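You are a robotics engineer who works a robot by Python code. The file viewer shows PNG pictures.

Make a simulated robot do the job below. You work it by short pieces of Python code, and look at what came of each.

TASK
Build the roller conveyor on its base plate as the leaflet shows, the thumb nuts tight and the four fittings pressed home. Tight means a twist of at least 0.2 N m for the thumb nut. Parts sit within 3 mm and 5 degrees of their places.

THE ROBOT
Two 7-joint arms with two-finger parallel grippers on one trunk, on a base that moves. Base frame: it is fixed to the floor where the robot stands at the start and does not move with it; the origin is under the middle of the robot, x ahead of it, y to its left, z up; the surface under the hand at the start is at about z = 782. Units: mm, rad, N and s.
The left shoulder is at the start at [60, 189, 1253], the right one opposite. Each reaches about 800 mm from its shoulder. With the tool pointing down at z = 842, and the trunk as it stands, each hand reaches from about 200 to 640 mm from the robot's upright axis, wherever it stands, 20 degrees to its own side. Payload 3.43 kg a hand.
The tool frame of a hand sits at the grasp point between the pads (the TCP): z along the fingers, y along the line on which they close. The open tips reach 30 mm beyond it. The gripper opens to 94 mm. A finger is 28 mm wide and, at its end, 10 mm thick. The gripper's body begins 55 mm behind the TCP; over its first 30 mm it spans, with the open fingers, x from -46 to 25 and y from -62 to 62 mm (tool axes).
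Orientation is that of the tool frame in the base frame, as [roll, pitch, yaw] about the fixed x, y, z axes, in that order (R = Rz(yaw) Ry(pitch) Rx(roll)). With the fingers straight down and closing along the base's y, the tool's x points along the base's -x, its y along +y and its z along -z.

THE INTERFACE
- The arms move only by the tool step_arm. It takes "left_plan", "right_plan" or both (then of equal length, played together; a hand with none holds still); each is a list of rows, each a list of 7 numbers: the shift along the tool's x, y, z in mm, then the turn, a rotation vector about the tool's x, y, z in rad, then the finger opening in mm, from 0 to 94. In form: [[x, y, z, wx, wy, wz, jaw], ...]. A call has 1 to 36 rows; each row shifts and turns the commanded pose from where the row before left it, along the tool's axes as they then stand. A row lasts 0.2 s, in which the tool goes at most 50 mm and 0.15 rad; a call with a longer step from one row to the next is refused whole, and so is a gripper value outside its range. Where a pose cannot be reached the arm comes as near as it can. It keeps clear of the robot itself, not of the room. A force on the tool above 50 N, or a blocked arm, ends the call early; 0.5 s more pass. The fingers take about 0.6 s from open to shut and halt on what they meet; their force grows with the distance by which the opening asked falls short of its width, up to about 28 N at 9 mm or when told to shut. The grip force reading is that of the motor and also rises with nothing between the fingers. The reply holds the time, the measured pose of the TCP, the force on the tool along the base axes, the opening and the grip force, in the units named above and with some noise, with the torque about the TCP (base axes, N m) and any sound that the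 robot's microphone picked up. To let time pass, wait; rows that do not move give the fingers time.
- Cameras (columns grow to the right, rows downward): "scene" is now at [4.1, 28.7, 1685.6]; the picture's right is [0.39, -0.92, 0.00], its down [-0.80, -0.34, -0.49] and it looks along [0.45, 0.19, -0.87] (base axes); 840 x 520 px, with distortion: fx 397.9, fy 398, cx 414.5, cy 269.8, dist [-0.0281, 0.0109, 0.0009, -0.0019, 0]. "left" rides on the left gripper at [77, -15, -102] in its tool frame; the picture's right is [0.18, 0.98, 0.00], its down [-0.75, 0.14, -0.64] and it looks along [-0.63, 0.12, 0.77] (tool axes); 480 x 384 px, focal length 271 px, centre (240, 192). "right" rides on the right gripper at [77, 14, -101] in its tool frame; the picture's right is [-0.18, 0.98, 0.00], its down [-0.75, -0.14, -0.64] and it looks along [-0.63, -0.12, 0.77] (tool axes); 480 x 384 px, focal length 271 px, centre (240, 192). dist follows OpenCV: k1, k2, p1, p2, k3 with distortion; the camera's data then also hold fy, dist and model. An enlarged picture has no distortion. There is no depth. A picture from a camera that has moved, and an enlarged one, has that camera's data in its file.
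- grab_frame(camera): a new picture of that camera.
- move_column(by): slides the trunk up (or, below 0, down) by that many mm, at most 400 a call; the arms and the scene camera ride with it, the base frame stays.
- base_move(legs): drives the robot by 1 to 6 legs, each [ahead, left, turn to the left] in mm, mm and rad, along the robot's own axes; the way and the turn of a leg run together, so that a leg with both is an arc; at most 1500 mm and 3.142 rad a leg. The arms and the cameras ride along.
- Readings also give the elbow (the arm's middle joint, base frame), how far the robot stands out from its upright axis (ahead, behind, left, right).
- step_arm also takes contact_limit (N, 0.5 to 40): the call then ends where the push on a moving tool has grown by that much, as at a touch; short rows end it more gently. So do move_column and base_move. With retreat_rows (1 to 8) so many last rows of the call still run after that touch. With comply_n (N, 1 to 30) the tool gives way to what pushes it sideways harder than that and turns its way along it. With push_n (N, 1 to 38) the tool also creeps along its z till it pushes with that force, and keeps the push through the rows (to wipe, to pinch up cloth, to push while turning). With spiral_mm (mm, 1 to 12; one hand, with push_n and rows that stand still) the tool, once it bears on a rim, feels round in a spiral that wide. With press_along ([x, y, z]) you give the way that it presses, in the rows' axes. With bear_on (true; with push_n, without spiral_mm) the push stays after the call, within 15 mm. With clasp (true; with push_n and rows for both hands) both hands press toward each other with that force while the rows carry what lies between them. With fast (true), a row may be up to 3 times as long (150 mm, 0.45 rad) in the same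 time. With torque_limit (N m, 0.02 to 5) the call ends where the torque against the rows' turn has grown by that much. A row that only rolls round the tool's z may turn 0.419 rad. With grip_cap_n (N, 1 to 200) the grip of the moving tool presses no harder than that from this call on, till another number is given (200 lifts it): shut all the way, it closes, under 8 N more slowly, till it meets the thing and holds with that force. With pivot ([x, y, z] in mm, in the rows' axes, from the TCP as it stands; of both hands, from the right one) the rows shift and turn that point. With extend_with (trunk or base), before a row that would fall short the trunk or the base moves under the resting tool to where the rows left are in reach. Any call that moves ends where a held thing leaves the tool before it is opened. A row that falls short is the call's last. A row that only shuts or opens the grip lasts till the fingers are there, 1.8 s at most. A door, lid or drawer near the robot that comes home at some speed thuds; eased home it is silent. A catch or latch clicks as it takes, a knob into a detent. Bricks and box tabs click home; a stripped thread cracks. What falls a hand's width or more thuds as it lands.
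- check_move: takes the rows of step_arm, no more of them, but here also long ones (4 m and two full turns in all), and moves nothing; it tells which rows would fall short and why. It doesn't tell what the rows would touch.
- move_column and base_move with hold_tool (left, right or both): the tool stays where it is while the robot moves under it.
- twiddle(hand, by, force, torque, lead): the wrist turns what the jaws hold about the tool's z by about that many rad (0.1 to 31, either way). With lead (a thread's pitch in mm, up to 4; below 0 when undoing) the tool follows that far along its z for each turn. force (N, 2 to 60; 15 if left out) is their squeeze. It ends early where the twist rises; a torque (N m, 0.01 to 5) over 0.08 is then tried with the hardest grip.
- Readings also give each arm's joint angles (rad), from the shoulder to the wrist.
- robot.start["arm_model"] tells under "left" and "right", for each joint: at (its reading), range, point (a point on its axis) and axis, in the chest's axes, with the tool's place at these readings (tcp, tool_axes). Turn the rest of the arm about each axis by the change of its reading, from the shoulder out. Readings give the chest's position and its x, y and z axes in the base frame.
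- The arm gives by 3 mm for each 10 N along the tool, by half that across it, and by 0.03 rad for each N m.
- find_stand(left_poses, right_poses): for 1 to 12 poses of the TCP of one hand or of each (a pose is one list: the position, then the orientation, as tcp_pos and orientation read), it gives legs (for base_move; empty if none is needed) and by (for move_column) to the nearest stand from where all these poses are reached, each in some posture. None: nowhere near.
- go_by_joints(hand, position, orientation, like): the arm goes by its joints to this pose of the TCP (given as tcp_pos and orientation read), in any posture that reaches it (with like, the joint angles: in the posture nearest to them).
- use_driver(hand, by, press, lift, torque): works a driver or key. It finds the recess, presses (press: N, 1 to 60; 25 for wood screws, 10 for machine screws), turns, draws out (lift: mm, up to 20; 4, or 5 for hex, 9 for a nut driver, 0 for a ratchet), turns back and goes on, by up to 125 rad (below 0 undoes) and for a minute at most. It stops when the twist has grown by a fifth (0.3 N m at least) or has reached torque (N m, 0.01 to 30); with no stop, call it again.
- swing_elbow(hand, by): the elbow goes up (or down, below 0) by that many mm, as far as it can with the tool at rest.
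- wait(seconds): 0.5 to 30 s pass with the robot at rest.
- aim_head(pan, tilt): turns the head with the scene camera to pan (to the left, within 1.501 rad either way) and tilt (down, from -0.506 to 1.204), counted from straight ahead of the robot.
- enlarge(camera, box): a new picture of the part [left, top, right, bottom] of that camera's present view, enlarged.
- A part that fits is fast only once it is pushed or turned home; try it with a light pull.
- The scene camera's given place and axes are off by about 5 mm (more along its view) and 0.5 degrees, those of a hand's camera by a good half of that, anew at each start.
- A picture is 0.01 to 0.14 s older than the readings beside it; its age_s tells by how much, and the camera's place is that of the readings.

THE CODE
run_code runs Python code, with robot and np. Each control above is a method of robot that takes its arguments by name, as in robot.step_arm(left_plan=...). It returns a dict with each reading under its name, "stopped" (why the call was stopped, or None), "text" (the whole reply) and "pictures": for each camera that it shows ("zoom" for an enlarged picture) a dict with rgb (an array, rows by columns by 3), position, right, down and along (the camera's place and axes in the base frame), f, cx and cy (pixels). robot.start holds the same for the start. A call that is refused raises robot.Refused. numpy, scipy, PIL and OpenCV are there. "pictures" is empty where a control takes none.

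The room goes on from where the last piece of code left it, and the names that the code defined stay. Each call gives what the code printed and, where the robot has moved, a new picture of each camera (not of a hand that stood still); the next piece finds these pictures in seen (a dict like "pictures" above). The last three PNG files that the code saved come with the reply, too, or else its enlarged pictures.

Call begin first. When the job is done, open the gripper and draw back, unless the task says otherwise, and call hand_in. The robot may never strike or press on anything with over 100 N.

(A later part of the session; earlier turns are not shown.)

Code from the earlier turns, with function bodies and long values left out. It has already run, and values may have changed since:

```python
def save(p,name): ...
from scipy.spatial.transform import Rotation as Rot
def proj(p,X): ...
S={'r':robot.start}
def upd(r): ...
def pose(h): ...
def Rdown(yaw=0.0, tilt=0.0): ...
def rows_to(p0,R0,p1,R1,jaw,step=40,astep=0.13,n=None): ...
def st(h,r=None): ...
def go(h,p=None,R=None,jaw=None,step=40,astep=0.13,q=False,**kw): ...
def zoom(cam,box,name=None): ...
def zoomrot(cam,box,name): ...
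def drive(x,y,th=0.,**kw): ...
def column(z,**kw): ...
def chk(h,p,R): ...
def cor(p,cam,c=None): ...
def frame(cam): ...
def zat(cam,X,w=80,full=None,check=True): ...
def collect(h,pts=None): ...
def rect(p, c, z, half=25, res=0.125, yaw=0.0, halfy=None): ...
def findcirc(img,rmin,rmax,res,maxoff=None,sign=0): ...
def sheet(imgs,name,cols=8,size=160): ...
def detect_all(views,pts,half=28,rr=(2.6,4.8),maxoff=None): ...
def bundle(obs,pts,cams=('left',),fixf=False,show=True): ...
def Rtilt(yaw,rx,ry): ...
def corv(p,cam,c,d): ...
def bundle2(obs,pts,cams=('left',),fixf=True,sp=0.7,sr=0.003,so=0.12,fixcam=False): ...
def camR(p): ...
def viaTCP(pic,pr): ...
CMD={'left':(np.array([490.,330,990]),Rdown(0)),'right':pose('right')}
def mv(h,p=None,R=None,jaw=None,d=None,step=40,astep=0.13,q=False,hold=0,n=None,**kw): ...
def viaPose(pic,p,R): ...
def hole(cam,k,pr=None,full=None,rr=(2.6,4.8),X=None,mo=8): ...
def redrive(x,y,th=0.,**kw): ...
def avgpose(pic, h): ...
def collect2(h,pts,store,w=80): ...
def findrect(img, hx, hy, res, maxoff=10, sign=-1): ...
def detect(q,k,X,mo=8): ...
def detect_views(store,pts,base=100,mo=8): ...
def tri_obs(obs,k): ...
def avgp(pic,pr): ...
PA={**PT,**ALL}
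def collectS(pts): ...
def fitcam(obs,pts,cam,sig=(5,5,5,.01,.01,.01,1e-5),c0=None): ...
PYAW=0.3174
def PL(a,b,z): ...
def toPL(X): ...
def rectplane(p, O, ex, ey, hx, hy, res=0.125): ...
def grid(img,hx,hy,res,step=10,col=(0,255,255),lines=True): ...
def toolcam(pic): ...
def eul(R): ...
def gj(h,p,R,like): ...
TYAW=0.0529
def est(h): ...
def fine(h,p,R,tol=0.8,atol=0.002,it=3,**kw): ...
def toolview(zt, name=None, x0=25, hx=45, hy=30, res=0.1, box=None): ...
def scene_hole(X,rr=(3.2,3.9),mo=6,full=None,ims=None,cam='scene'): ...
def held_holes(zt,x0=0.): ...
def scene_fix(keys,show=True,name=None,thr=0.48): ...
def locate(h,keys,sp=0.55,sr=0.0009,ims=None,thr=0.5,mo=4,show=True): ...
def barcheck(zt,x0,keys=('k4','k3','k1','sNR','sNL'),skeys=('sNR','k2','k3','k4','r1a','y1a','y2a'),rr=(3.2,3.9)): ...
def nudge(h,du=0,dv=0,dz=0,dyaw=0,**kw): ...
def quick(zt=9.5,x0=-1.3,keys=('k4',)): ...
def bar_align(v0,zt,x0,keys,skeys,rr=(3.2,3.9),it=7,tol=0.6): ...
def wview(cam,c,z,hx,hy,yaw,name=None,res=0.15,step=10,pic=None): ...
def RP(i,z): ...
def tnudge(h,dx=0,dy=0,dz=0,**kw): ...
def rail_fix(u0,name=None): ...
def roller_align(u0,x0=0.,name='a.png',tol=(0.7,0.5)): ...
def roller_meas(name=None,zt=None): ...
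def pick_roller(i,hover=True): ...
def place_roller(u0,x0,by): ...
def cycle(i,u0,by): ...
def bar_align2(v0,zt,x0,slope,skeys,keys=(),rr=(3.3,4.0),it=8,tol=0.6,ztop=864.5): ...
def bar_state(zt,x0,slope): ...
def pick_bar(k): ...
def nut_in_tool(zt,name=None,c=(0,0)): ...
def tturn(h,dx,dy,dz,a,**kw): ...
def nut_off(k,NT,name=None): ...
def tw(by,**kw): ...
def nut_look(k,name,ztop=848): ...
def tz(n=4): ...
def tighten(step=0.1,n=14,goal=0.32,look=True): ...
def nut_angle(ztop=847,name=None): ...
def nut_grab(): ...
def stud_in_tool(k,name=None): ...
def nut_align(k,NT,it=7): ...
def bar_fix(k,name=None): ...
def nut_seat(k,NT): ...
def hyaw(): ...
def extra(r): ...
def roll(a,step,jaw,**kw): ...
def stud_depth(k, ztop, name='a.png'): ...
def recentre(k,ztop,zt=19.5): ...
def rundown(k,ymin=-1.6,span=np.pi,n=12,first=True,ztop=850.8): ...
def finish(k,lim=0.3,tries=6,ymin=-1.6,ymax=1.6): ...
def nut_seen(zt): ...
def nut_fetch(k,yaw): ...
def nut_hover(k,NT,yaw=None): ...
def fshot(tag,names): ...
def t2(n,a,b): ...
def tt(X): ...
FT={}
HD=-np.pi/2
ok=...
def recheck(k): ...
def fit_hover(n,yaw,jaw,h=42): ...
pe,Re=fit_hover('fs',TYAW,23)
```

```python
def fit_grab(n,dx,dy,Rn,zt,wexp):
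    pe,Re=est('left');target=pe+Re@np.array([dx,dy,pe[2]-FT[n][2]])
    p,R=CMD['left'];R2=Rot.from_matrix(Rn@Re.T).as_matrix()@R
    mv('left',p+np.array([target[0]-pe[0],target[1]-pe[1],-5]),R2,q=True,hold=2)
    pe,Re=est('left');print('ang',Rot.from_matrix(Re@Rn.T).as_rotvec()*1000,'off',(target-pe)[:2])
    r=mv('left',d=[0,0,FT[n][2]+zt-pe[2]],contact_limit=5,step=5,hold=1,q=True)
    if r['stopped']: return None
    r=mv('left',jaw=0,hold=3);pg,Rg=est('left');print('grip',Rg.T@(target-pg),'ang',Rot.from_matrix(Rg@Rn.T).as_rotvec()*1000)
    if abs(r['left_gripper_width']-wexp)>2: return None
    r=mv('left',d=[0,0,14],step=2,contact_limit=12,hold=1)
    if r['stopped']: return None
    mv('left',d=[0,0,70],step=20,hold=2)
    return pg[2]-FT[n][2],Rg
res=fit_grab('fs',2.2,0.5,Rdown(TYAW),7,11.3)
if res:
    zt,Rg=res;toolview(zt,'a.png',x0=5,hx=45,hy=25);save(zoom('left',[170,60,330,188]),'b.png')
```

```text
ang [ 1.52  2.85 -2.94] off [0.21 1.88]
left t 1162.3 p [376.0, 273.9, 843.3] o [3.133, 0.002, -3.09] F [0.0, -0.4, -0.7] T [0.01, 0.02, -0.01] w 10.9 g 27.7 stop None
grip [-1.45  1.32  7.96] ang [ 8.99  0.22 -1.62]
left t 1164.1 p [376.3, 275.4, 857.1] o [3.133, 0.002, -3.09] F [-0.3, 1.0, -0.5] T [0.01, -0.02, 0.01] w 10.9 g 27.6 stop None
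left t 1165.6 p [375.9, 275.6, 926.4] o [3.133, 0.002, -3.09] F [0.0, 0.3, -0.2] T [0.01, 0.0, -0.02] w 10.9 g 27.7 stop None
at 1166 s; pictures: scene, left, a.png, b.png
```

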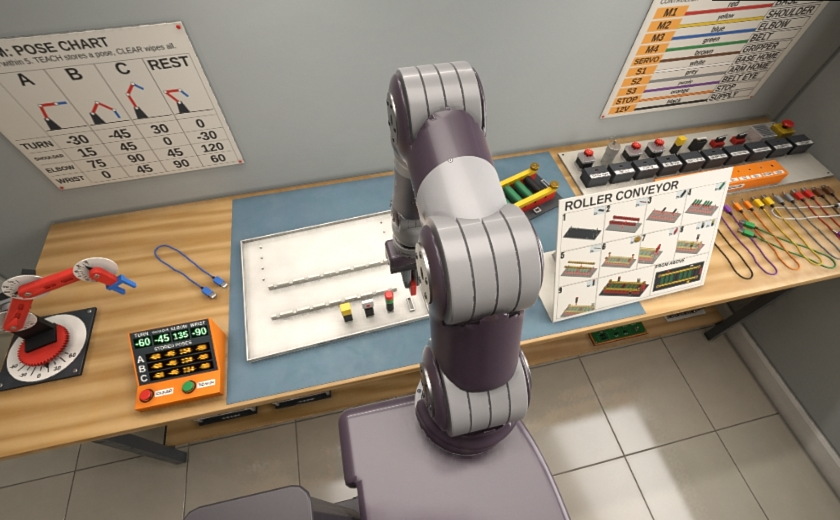

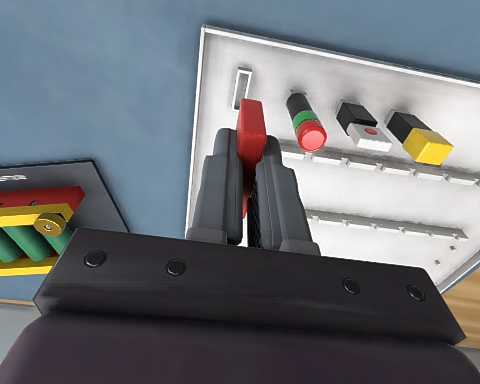

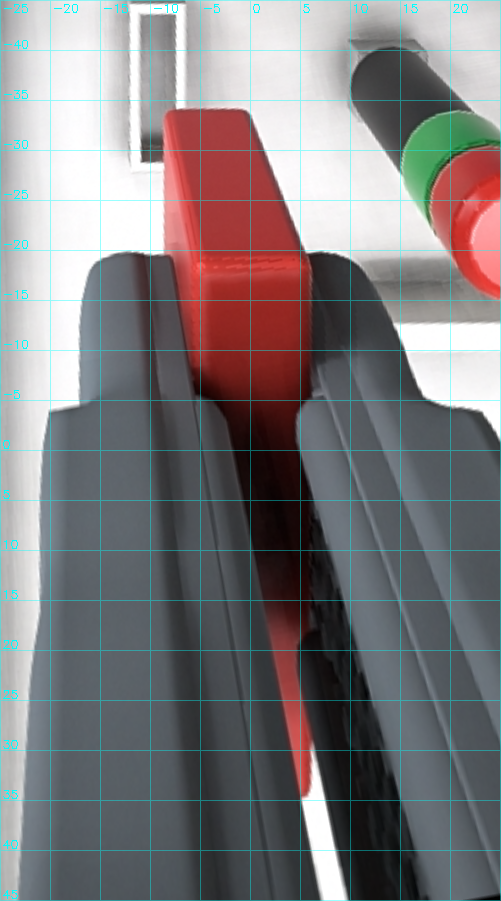

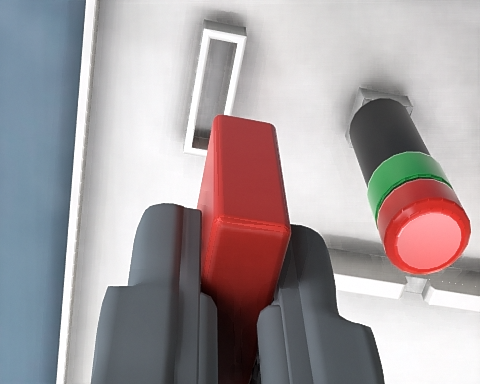

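```python
def fit_align(k,G,Rn,keys,it=7,tol=0.45,name='a.png',zwant=None):
    # G: the peg's end in the tool's axes
    for n in range(it):
        ims=[];pe,Re=locate('left',keys,ims=ims,show=(n==0));N=pe+Re@G;e=(N-PA[k])[:2];da=Rot.from_matrix(Re@Rn.T).as_rotvec()
        print(n,'err',e,'z',N[2].round(1),'ang',da*1000)
        if ims: sheet(ims,name,cols=4,size=200)
        if np.linalg.norm(e)<tol+0.05*n and np.abs(da).max()<0.009: return pe,Re
        p,R=CMD['left'];sh=np.zeros(3)
        if np.abs(da).max()>0.007:
            Rc=Rot.from_rotvec(-da*0.7).as_matrix();R=Rc@R;sh=Rc@Re@G-Re@G
        dz=0 if zwant is None or abs(zwant-N[2])<1.2 else zwant-N[2]
        mv('left',p-np.array([e[0]+sh[0],e[1]+sh[1],-dz])*0.9,R,q=True,hold=2)
    return None,None
def fit_over(k,G,Rn,z):
    mv('left',PA[k]*[1,1,0]+[0,0,880]-Rn@G,Rn,q=True);CMD['left']=est('left')
    mv('left',PA[k]*[1,1,0]+[0,0,z]-Rn@G,Rn,q=True,hold=2,step=15)
G=np.array([-2.8,0.35,56.5])
mv('left',[400,280,960],q=True)
mv('left',[550,280,960],Rdown(PYAW),q=True)
redrive(-40,150,HD)
redrive(-5,-120,HD)
fit_over('k3',G,Rdown(PYAW),850)
pe,Re=fit_align('k3',G,Rdown(PYAW),['k3','sNR','k4'],it=2,tol=1.0)
```

```text
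base [-30.9, 157.2, -1.563] None chest [-33.0, 154.1, 1196.0] t 1169.8
base [-12.8, -120.4, -1.563] None chest [-8.6, -121.0, 1196.1] t 1171.9
locate ['sNR', 'k4'] [-0.02 -1.39  0.09] [-0.03  0.2   0.23]
0 err [-0.2  -1.37] z 850.8 ang [-0.49 -2.17  4.45]
1 err [-0.11  0.38] z 850.3 ang [-0.55 -0.66  4.99]
at 1174 s; pictures: scene, right, left, a.png
```

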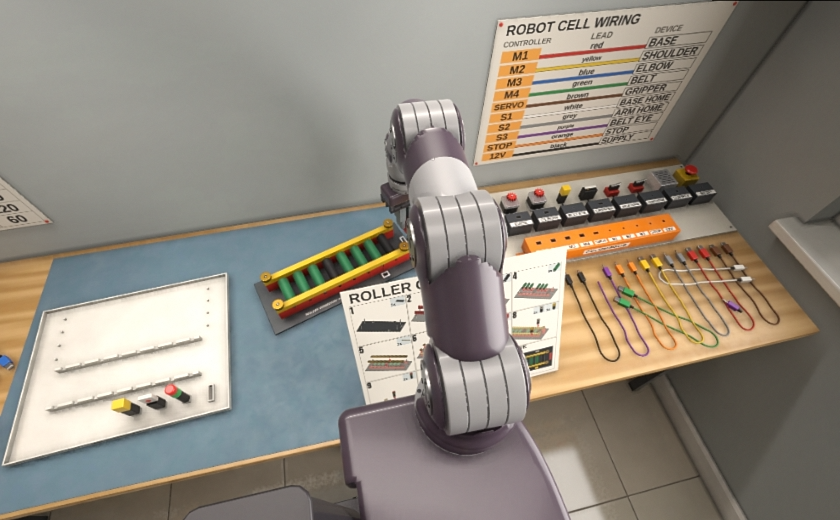

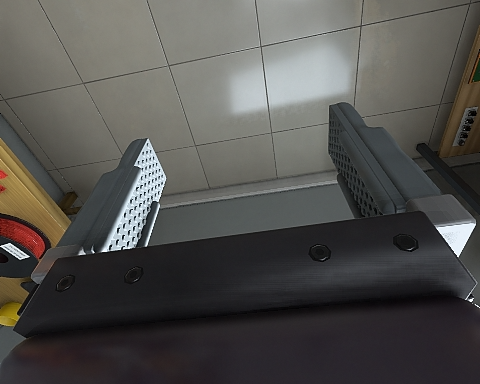

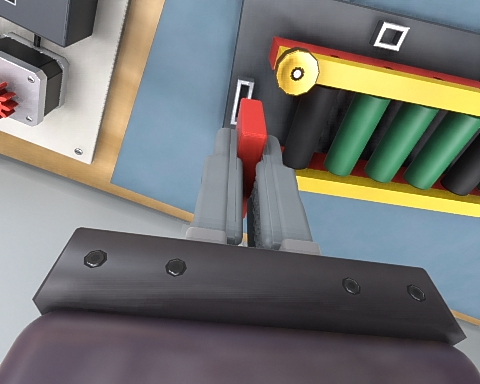

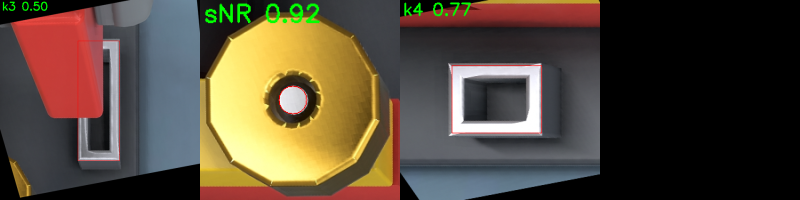

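```python
KT=dict(k1=PL(-95,65,799),k2=PL(95,65,799),k3=PL(185.9,0,799),k4=PL(95,-65.1,799))
for k in KT: PA['t'+k]=KT[k]
mv('left',d=[0,0,-46],step=10,q=True,hold=2)
pe,Re=fit_align('tk3',G,Rdown(PYAW),['sNR','k4'],zwant=803.5)
if pe is not None:
    r=mv('left',d=[0,0,-16],step=1.2,contact_limit=6,hold=1)
    pe,Re=locate('left',['sNR']);print('peg end',pe+Re@G-PA['tk3'])
    save(zoom('left',[170,60,330,188]),'b.png')
```

```text
locate ['sNR', 'k4'] [ 1.2  -0.45  0.25] [0.04 0.1  0.11]
0 err [0.55 0.75] z 803.5 ang [-0.3  -0.25  4.19]
1 err [ 0.57 -0.43] z 804.2 ang [0.32 0.24 4.74]
2 err [-0.62  0.06] z 804.5 ang [-0.47 -0.65  3.81]
3 err [0.15 0.2 ] z 804.1 ang [0.4  0.01 3.8 ]
left t 1181.1 p [677.2, -200.3, 848.9] o [3.141, 0.002, -2.82] F [1.1, 1.3, 4.6] T [0.05, 0.03, 0.0] w 10.9 g 28.4 stop None
  >> heard: snap
locate ['sNR'] [ 0.06 -1.01 -0.38] [-0.01 -0.04  0.09]
peg end [ 0.49 -0.1  -7.29]
at 1181 s; pictures: scene, left, a.png, b.png
```

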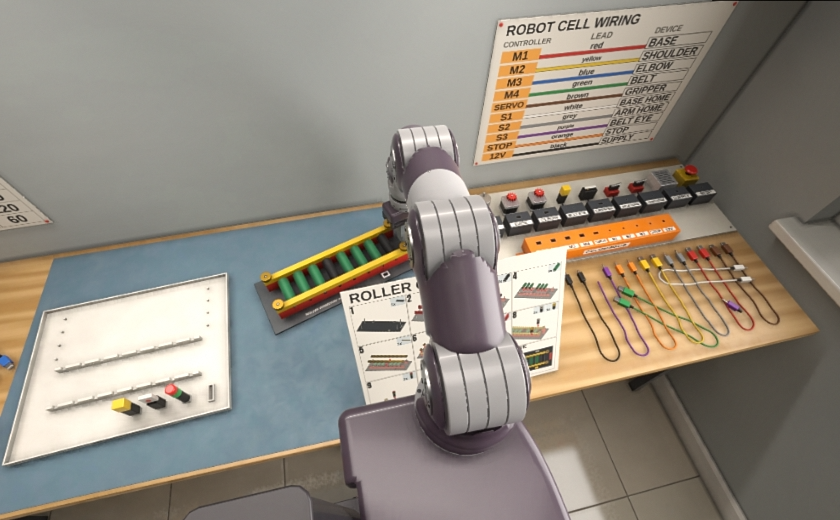

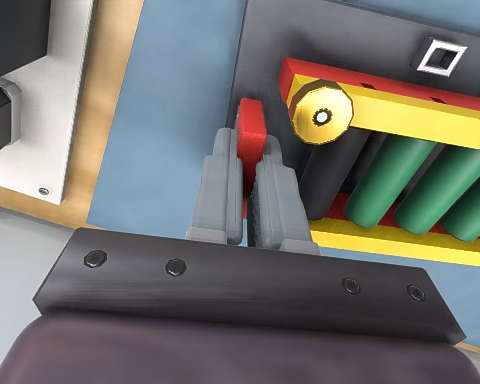

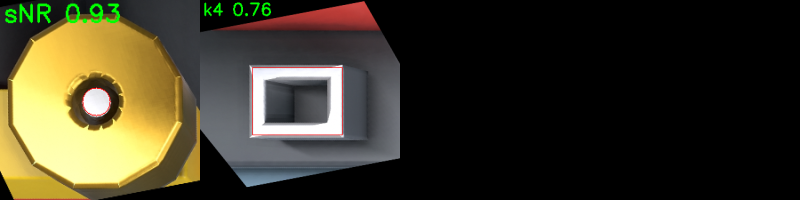

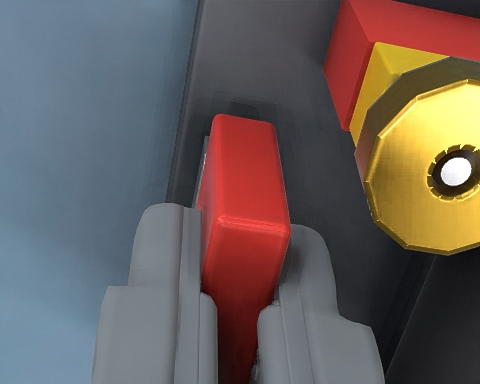

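```python
def press_pull(keys,G,k):
    def z(): 
        pe,Re=locate('left',keys,show=False);return round((pe+Re@G)[2]-799,2)
    def F(): 
        r=upd(robot.wait(seconds=0.5));extra(r);return r['left_mean force']
    for i in range(5):
        r=mv('left',d=[0,0,-1],n=1,hold=2,q=True);f=F();print('press',f,z())
        if f[2]>14: break
    for i in range(9):
        r=mv('left',d=[0,0,1.5 if f[2]>7 else 0.7],n=1,hold=2,q=True);f=F();print('pull',f,z())
        if f[2]<-2.5: break
    mv('left',d=[0,0,-1.8],n=1,hold=2,q=True);print('rest',F(),z())
press_pull(['sNR'],G,'k3')
```

```text
SHORT [ 675.69 -199.45  843.5 ] [ 677.2 -200.3  848.9]
press [0.78, 1.56, 6.09] -7.29
press [-0.08, 1.41, 8.12] -7.34
press [0.25, 1.65, 9.76] -7.34
press [-0.14, -0.84, 11.7] -7.34
press [-0.67, -1.13, 13.17] -7.34
pull [-0.28, 1.06, 11.53] -7.32
pull [0.63, 1.43, 7.96] -7.32
pull [0.41, -0.67, 3.85] -7.31
pull [0.59, 1.1, 4.55] -7.34
pull [0.37, 1.24, 4.3] -7.34
pull [1.37, 1.4, 2.31] -7.32
pull [1.86, 2.34, 0.25] -7.32
pull [4.69, 1.3, -2.18] -7.31
pull [5.32, 1.0, -2.42] -7.34
rest [1.65, 1.59, 0.81] -7.32
at 1199 s; pictures: scene, 2395_zoom.png, 2400_zoom.png, 2405_zoom.png
```

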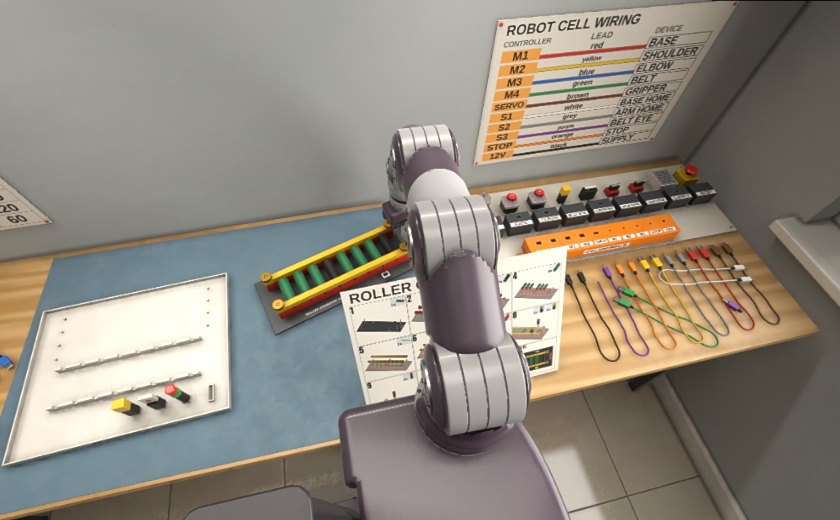

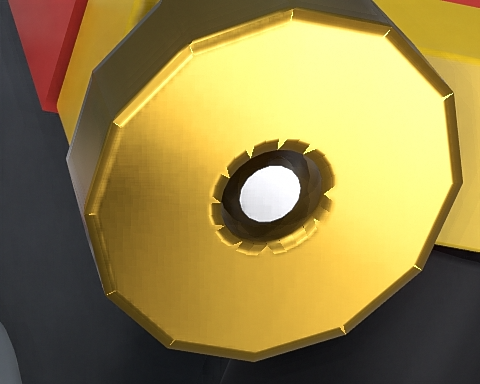

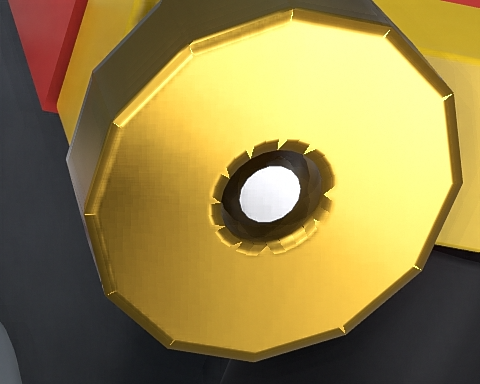

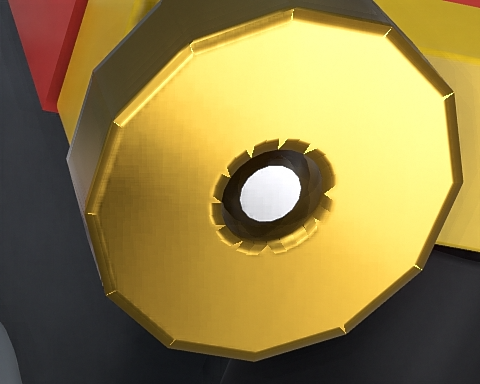

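```python
r=mv('left',jaw=20,hold=2)
CMD['left']=est('left')
mv('left',d=[0,0,36],step=10,q=True,hold=1)
pe,Re=locate('left',['sNR','k4']);toolview(pe[2]-840,'b.png',x0=5,hx=45,hy=25,res=0.15)
mv('left',d=[0,0,70],q=True)
mv('left',[600,-120,960],q=True)
redrive(-40,150,HD)
mv('left',[500,130,960],Rdown(TYAW),q=True)
redrive(-130,450,HD)
pe,Re=fit_hover('fy',TYAW,31)
toolview(pe[2]-FT['fy'][2],'a.png',x0=10,hx=30,hy=25);
```

```text
left t 1200.1 p [676.1, -199.8, 848.0] o [3.141, 0.0, -2.822] F [0.5, 0.7, -0.3] T [0.0, -0.01, 0.03] w 19.7 g 0.0 stop None
locate ['sNR', 'k4'] [-0.56 -0.87 -0.12] [-0.12  0.16  0.29]
base [-35.0, 142.3, -1.569] None chest [-36.0, 145.5, 1197.2] t 1206.8
base [-127.2, 457.5, -1.566] None chest [-128.4, 459.8, 1196.2] t 1210.6
nominal in tool [-1.25 -2.11 43.19] ang [ 2.85 -0.04  1.37] [1.665, 0.438, 0.792, 1.735, -0.017, 0.175, -0.019]
at 1213 s; pictures: scene, right, left, b.png, a.png
```

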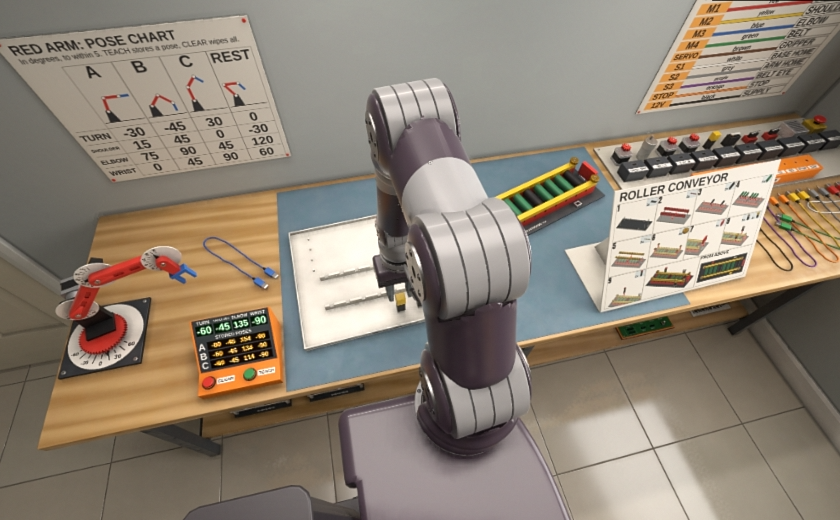

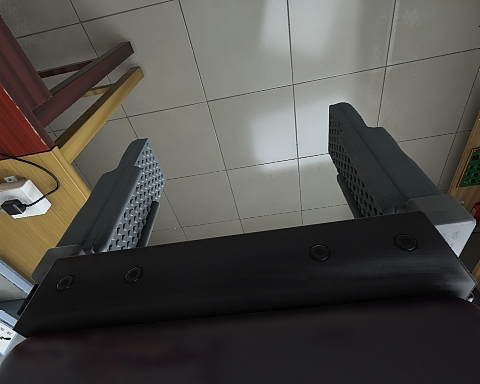

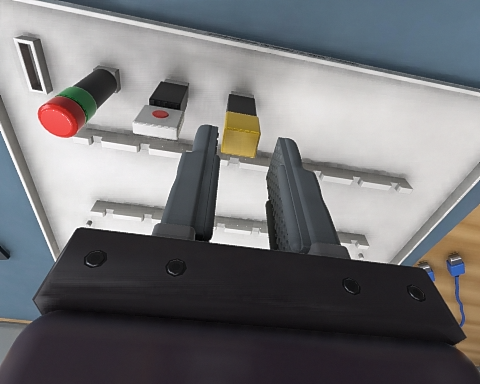

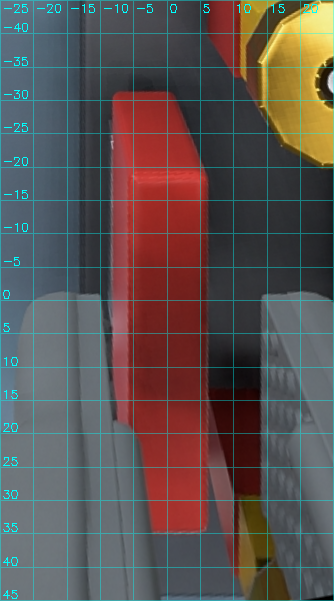

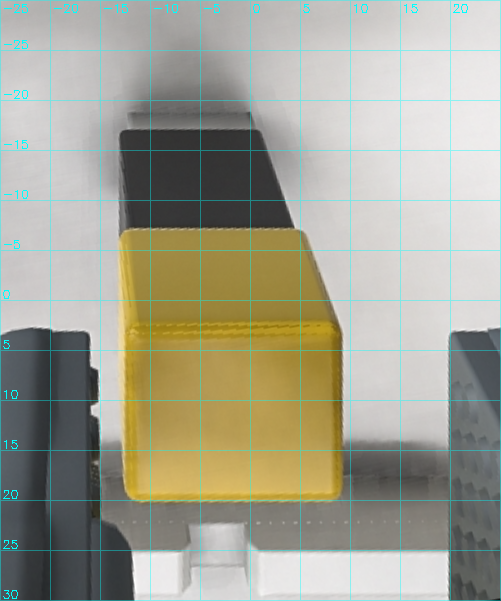

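```python
res=fit_grab('fy',-1.0,-1.7,Rdown(TYAW),10.5,21.3)
if res:
    zt,Rg=res;print(zt);toolview(zt,'a.png',x0=10,hx=30,hy=25,res=0.07);save(zoom('left',[170,60,330,188]),'b.png')
```

```text
ang [-5.33  2.5  -6.77] off [-0.75  0.12]
left t 1216.3 p [370.1, 424.2, 863.6] o [-3.137, -0.003, -3.096] F [-0.6, 0.9, 1.2] T [0.07, 0.04, 0.01] w 21.3 g 28.1 stop None
grip [ 0.86  1.33 11.33] ang [-5.64  2.98 -7.03]
left t 1218.1 p [369.6, 422.8, 877.0] o [-3.136, -0.002, -3.095] F [0.0, 0.8, -0.4] T [-0.03, 0.0, 0.0] w 21.0 g 28.0 stop None
left t 1219.8 p [372.2, 424.3, 945.8] o [-3.136, -0.002, -3.095] F [-0.6, -0.1, 0.0] T [0.01, 0.03, 0.01] w 21.0 g 27.9 stop None
11.325017197284069
at 1220 s; pictures: scene, left, a.png, b.png
```

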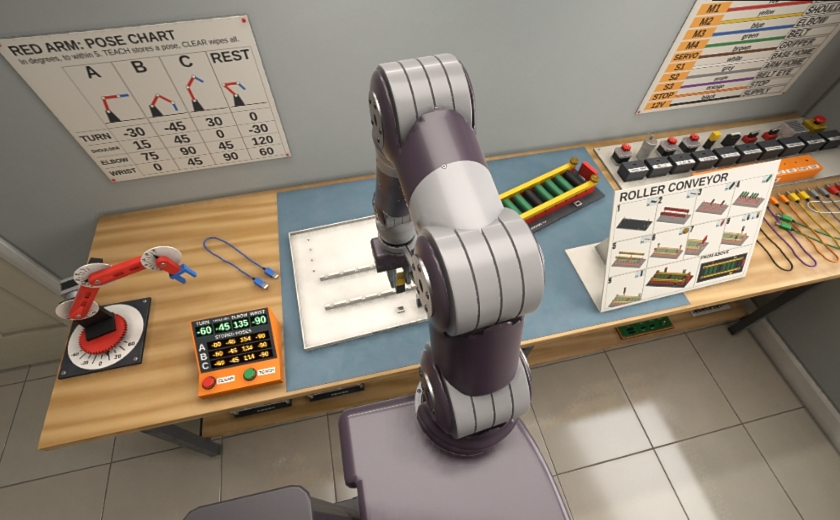

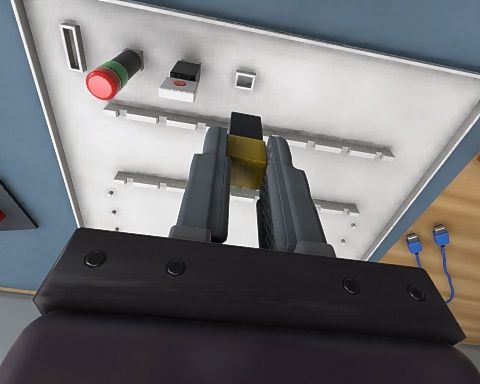

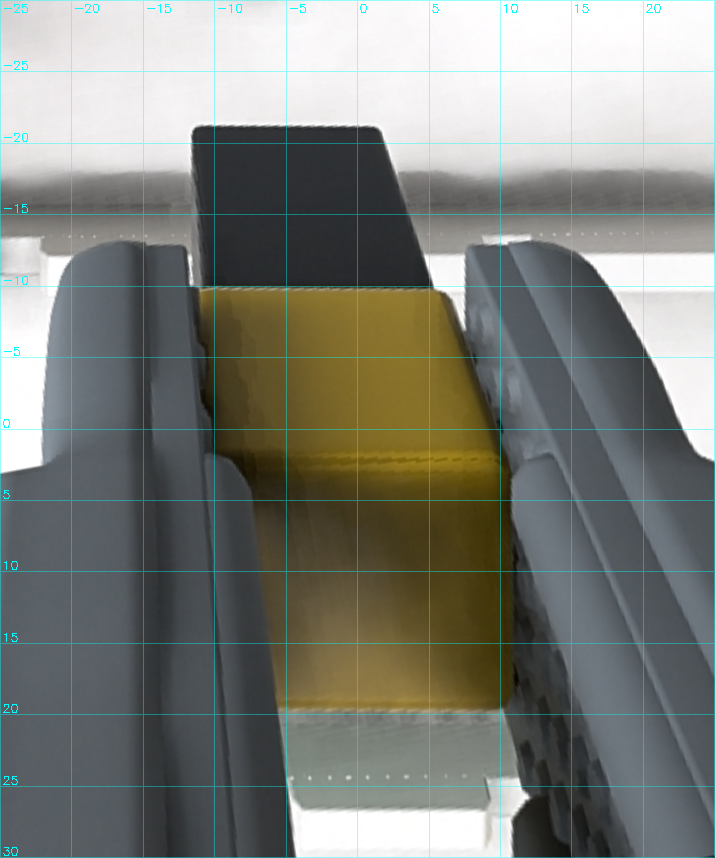

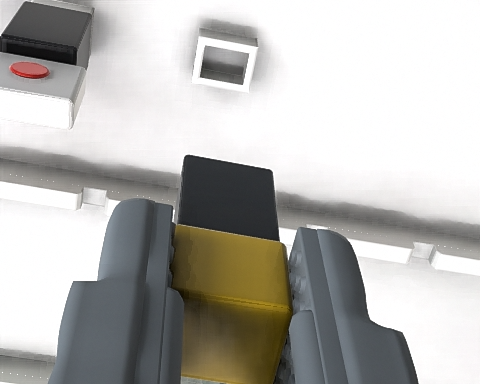

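```python
G=np.array([-0.7,1.1,76.3])
mv('left',[420,420,985],q=True)
mv('left',[530,400,985],Rdown(PYAW),q=True)
redrive(-60,170,HD)
print(pose('left')[0])
redrive(-50,-60,HD)
fit_over('tk4',G,Rdown(PYAW),835)
pe,Re=fit_align('tk4',G,Rdown(PYAW),['k4','sNR'],it=2,tol=1.0,name='c.png')
mv('left',d=[0,0,-31],step=10,q=True,hold=2)
pe,Re=fit_align('tk4',G,Rdown(PYAW),['sNR','sFR'],zwant=803.5)
save(zoom('left',[170,60,330,188]),'b.png')
```

```text
base [-64.3, 169.9, -1.574] None chest [-64.2, 173.9, 1196.2] t 1223.8
[594.3 114.1 986.5]
base [-49.6, -59.6, -1.577] None chest [-50.5, -58.6, 1196.4] t 1226.0
locate ['k4', 'sNR'] [ 0.67 -0.6   0.2 ] [ 0.07 -0.22 -0.28]
0 err [-0.01 -0.38] z 836.0 ang [ 3.88 -4.3   4.14]
locate ['sNR'] [-0.1   0.33 -0.12] [0.05 0.02 0.02]
0 err [ 1.78 -0.06] z 803.0 ang [ 4.16 -4.34  4.81]
1 err [-0.47 -0.3 ] z 804.7 ang [ 4.35 -4.21  3.95]
2 err [-0.16  0.54] z 803.3 ang [ 4.32 -4.33  5.44]
3 err [-0.59  0.05] z 803.3 ang [ 4.01 -4.75  3.62]
at 1231 s; pictures: scene, right, left, c.png, a.png, b.png
```

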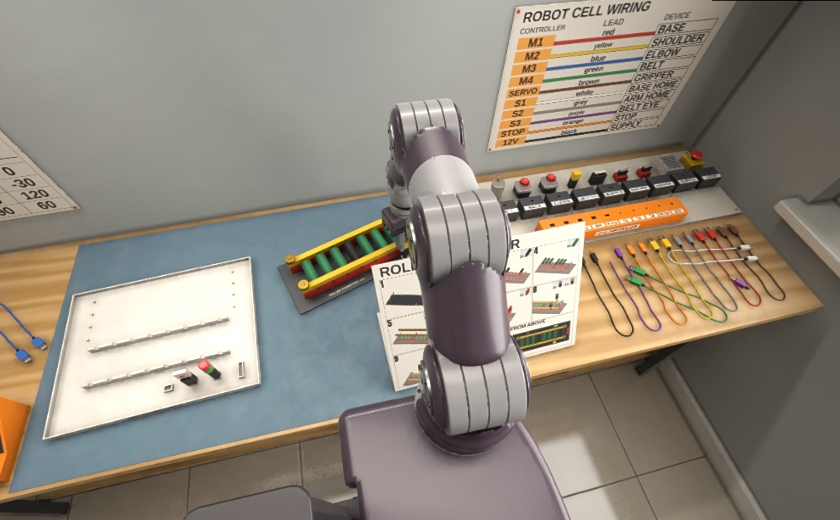

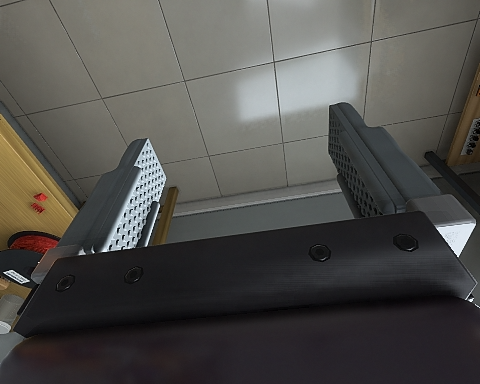

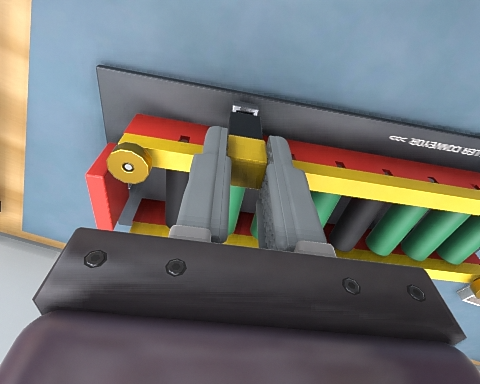

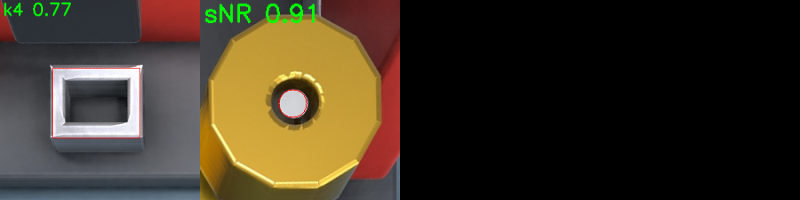

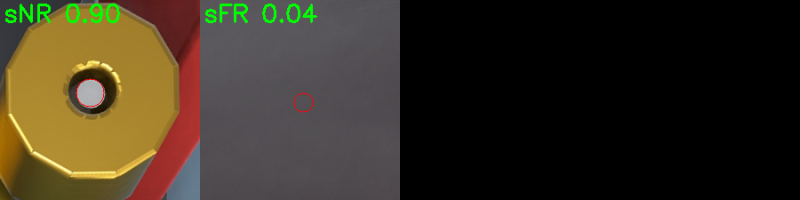

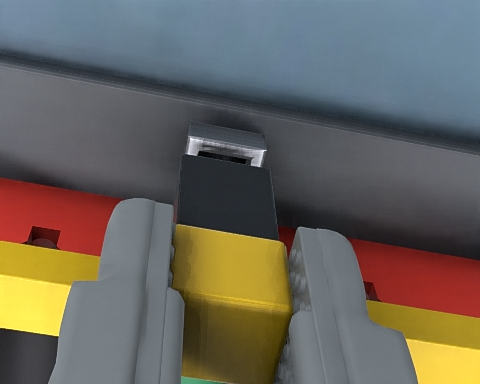

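```python
r=mv('left',d=[0.3,0,-15],step=1.2,contact_limit=7,hold=1)
pe,Re=locate('left',['sNR']);print('peg end',pe+Re@G-PA['tk4'])
save(zoom('left',[170,60,330,188]),'b.png')
```

```text
left t 1234.8 p [587.1, -133.9, 867.6] o [3.14, 0.001, -2.82] F [-0.3, 2.6, 2.2] T [-0.02, 0.11, -0.02] w 21.1 g 28.1 stop stopped in row 14 (left hand): the force on the tool changed by as much as was asked; the commanded pose now lies on the row's line, as far along as the tool got
  >> heard: snap
  >> stopped in row 14 (left hand): the force on the tool changed by as much as was asked; the commanded pose now lies on the row's line, as far along as the tool got
locate ['sNR'] [ 0.24 -0.08  0.23] [-0.04 -0.04  0.03]
peg end [-0.68  0.82 -7.31]
at 1235 s; pictures: scene, left, b.png
```

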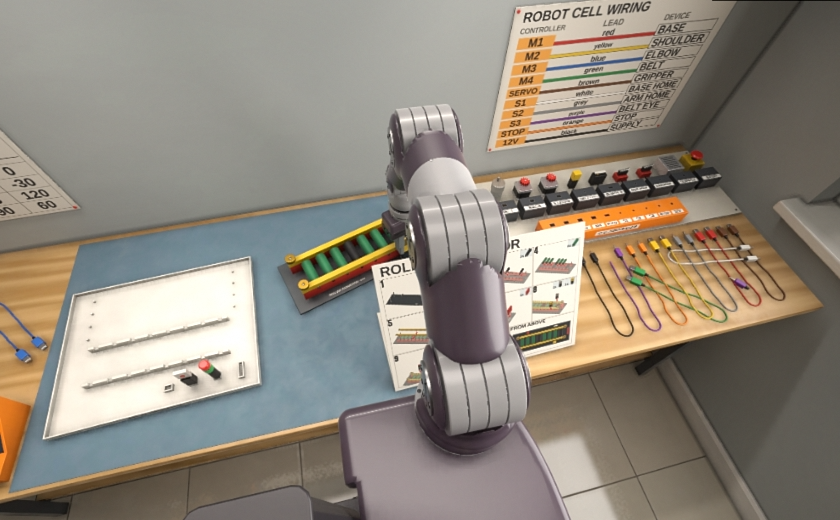

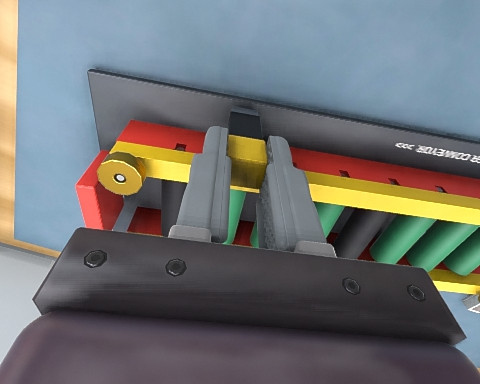

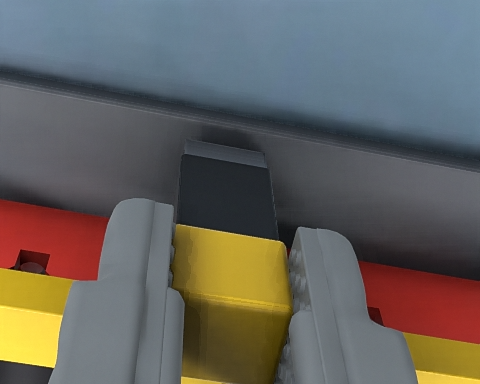

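```python
def press_pull(keys,G):
    def z(): 
        pe,Re=locate('left',keys,show=False);return round((pe+Re@G)[2]-799,2)
    def stepz(d):
        r=upd(robot.step_arm(left_plan=[[0,0,d,0,0,0,0]]+[[0,0,0,0,0,0,0]]*3));extra(r);return r['left_mean force']
    for i in range(7):
        f=stepz(1.3);print('press',f,z())
        if f[2]>13: break
    for i in range(12):
        f=stepz(-1.5 if f[2]>5 else -0.8);print('pull',f,z())
        if f[2]<-2.5: break
    print('rest',stepz(1.5),z());CMD['left']=est('left')
press_pull(['sNR'],G)
r=mv('left',jaw=30,hold=2);CMD['left']=est('left')
mv('left',d=[0,0,36],step=10,q=True,hold=1)
save(zoom('left',[140,40,360,216]),'b.png')
mv('left',d=[0,0,70],q=True)
redrive(-60,170,HD)
mv('left',[500,130,975],Rdown(TYAW),q=True)
redrive(-130,420,HD)
pe,Re=fit_hover('fw',TYAW,35)
toolview(pe[2]-FT['fw'][2],'a.png',x0=10,hx=30,hy=25);
```

```text
press [-0.61, 2.14, 4.17] -7.31
press [-0.92, 2.25, 6.74] -7.31
press [-0.79, 2.07, 8.71] -7.31
press [-1.53, 2.04, 12.54] -7.33
press [-2.31, 1.98, 16.23] -7.34
pull [-1.89, 2.2, 12.2] -7.36
pull [-1.3, 1.93, 8.51] -7.38
pull [-0.3, 2.08, 3.89] -7.35
pull [-0.41, 2.53, 4.18] -7.36
pull [-0.25, 2.5, 2.31] -7.36
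pull [-0.67, 2.79, 2.15] -7.32
pull [0.21, 2.77, -0.69] -7.32
pull [-0.05, 2.91, -2.09] -7.32
pull [0.36, 2.93, -4.0] -7.32
rest [0.34, 2.53, -1.98] -7.32
left t 1249.6 p [588.0, -134.5, 867.3] o [3.137, 0.002, -2.819] F [0.0, -0.2, -0.6] T [-0.03, -0.04, -0.01] w 30.2 g 0.0 stop None
base [-61.7, 175.9, -1.575] None chest [-61.0, 175.3, 1196.3] t 1254.0
base [-129.7, 414.3, -1.571] None chest [-132.5, 416.2, 1195.5] t 1257.2
nominal in tool [ 0.83  0.15 41.74] ang [-1.19  2.9  -1.05] [1.634, 0.456, 0.773, 1.716, -0.002, 0.202, -0.01]
at 1260 s; pictures: scene, right, left, b.png, a.png
```

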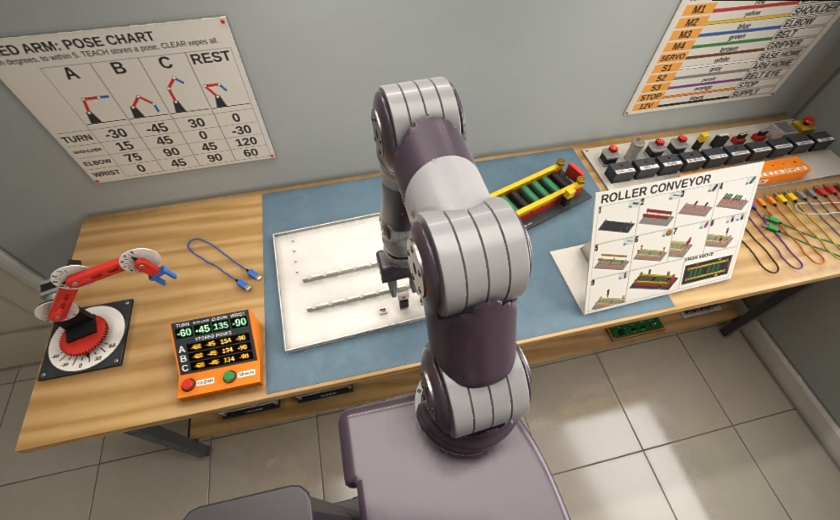

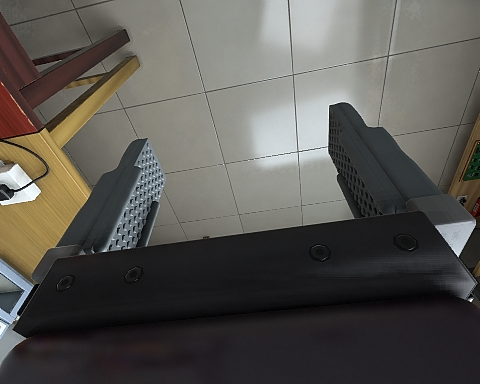

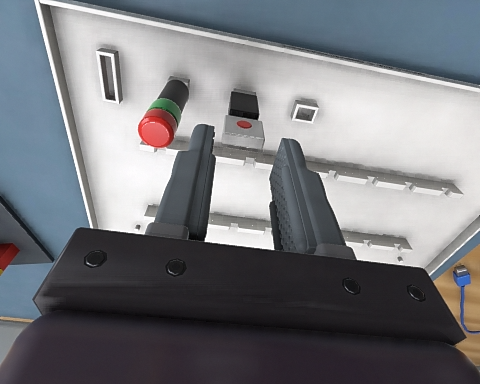

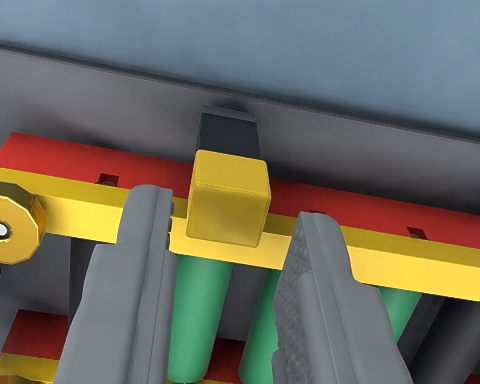

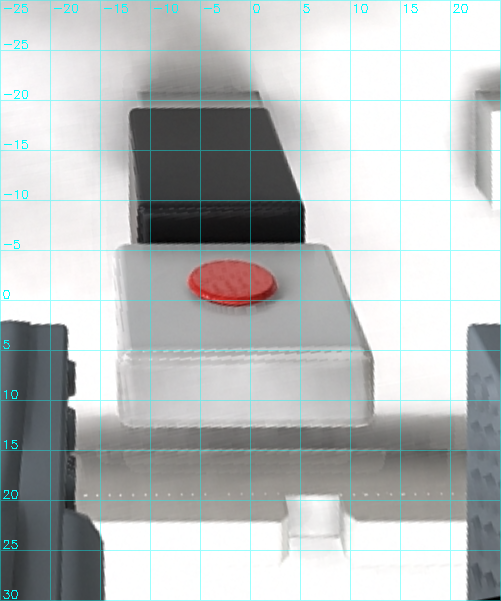

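```python
res=fit_grab('fw',1.3,-0.5,Rdown(TYAW),10,25.0)
if res:
    zt,Rg=res;print(zt);toolview(zt,'a.png',x0=10,hx=30,hy=25,res=0.07);save(zoom('left',[170,60,330,188]),'b.png')
```

```text
ang [4.45 1.58 3.68] off [-0.24  0.36]
left t 1264.5 p [370.8, 376.8, 863.3] o [3.139, -0.005, -3.086] F [-0.4, -1.4, 0.3] T [-0.06, -0.01, -0.03] w 24.9 g 28.0 stop None
grip [-0.48 -2.31  9.43] ang [3.07 3.32 2.96]
left t 1266.5 p [372.5, 374.7, 877.9] o [3.139, -0.005, -3.086] F [-0.8, 0.8, 0.0] T [-0.01, -0.02, -0.02] w 24.9 g 28.0 stop None
left t 1267.9 p [372.7, 377.0, 946.5] o [3.139, -0.005, -3.086] F [-0.9, -0.1, 0.3] T [-0.01, 0.0, 0.0] w 24.9 g 28.0 stop None
9.444145935277902
at 1268 s; pictures: scene, left, a.png, b.png
```

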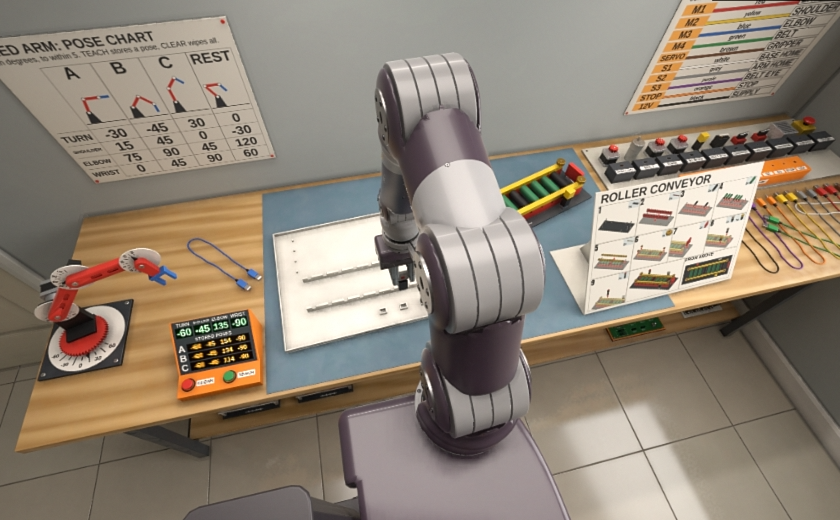

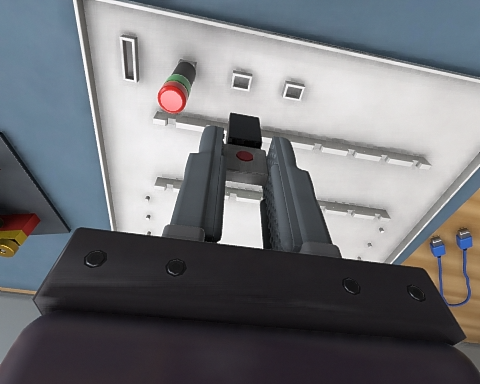

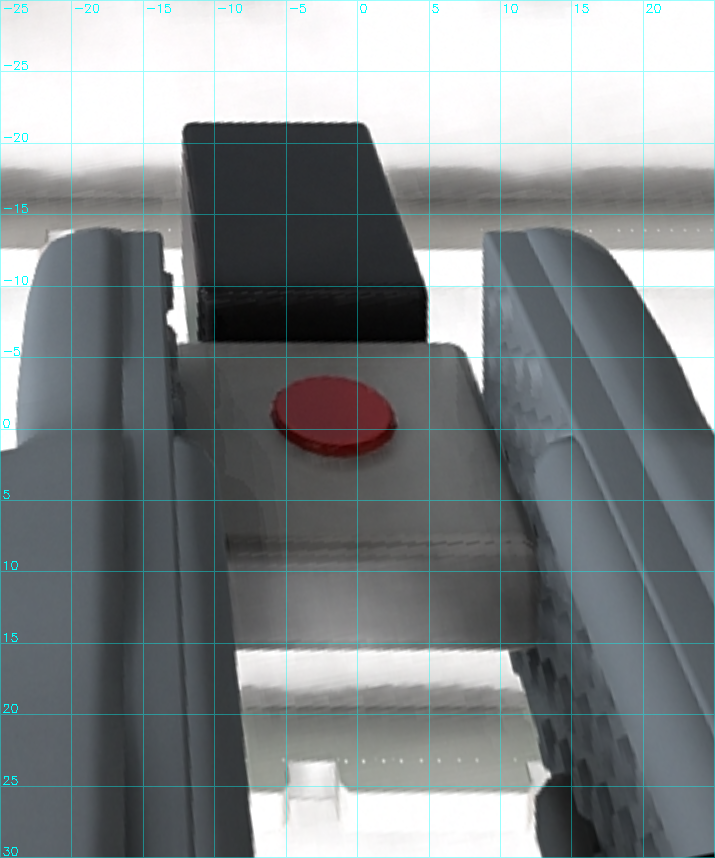

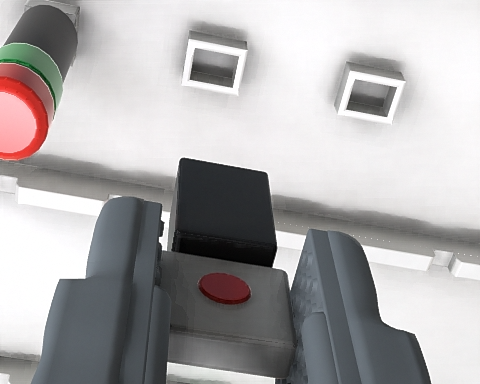

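```python
G=np.array([-1.3,0.1,76.1])
mv('left',[420,370,985],q=True)
mv('left',[530,350,985],Rdown(PYAW),q=True)
redrive(-50,170,HD)
redrive(-30,-40,HD)
redrive(6,-40,HD)
fit_over('tk2',G,Rdown(PYAW),850)
pe,Re=fit_align('tk2',G,Rdown(PYAW),['k2','sFR','sNR'],it=2,tol=1.0,name='c.png')
mv('left',d=[0,0,-46],step=8,q=True,hold=2,contact_limit=6)
pe,Re=fit_align('tk2',G,Rdown(PYAW),['sFR','sNR'],zwant=803.5)
save(zoom('left',[170,60,330,188]),'b.png')
```

```text
base [-54.9, 174.9, -1.575] None chest [-52.6, 171.1, 1196.5] t 1272.2
base [-27.9, -36.5, -1.572] None chest [-27.0, -43.0, 1196.1] t 1274.3
base [3.8, -44.3, -1.575] None chest [6.5, -45.9, 1196.2] t 1275.8
locate ['sFR'] [0.52 0.02 0.18] [-0.03 -0.1   0.09]
0 err [ 1.76 -0.45] z 850.2 ang [0.73 2.47 0.57]
1 err [-0.67  0.72] z 850.6 ang [ 0.47  1.72 -0.54]
locate ['sFR'] [0.49 0.01 0.24] [-0.04 -0.04  0.09]
0 err [-0.31  0.82] z 802.2 ang [0.25 3.26 0.67]
1 err [-0.81  0.24] z 804.1 ang [0.86 2.56 0.14]
2 err [-0.33 -0.43] z 805.0 ang [0.56 2.1  1.02]
at 1282 s; pictures: scene, right, left, c.png, a.png, b.png
```

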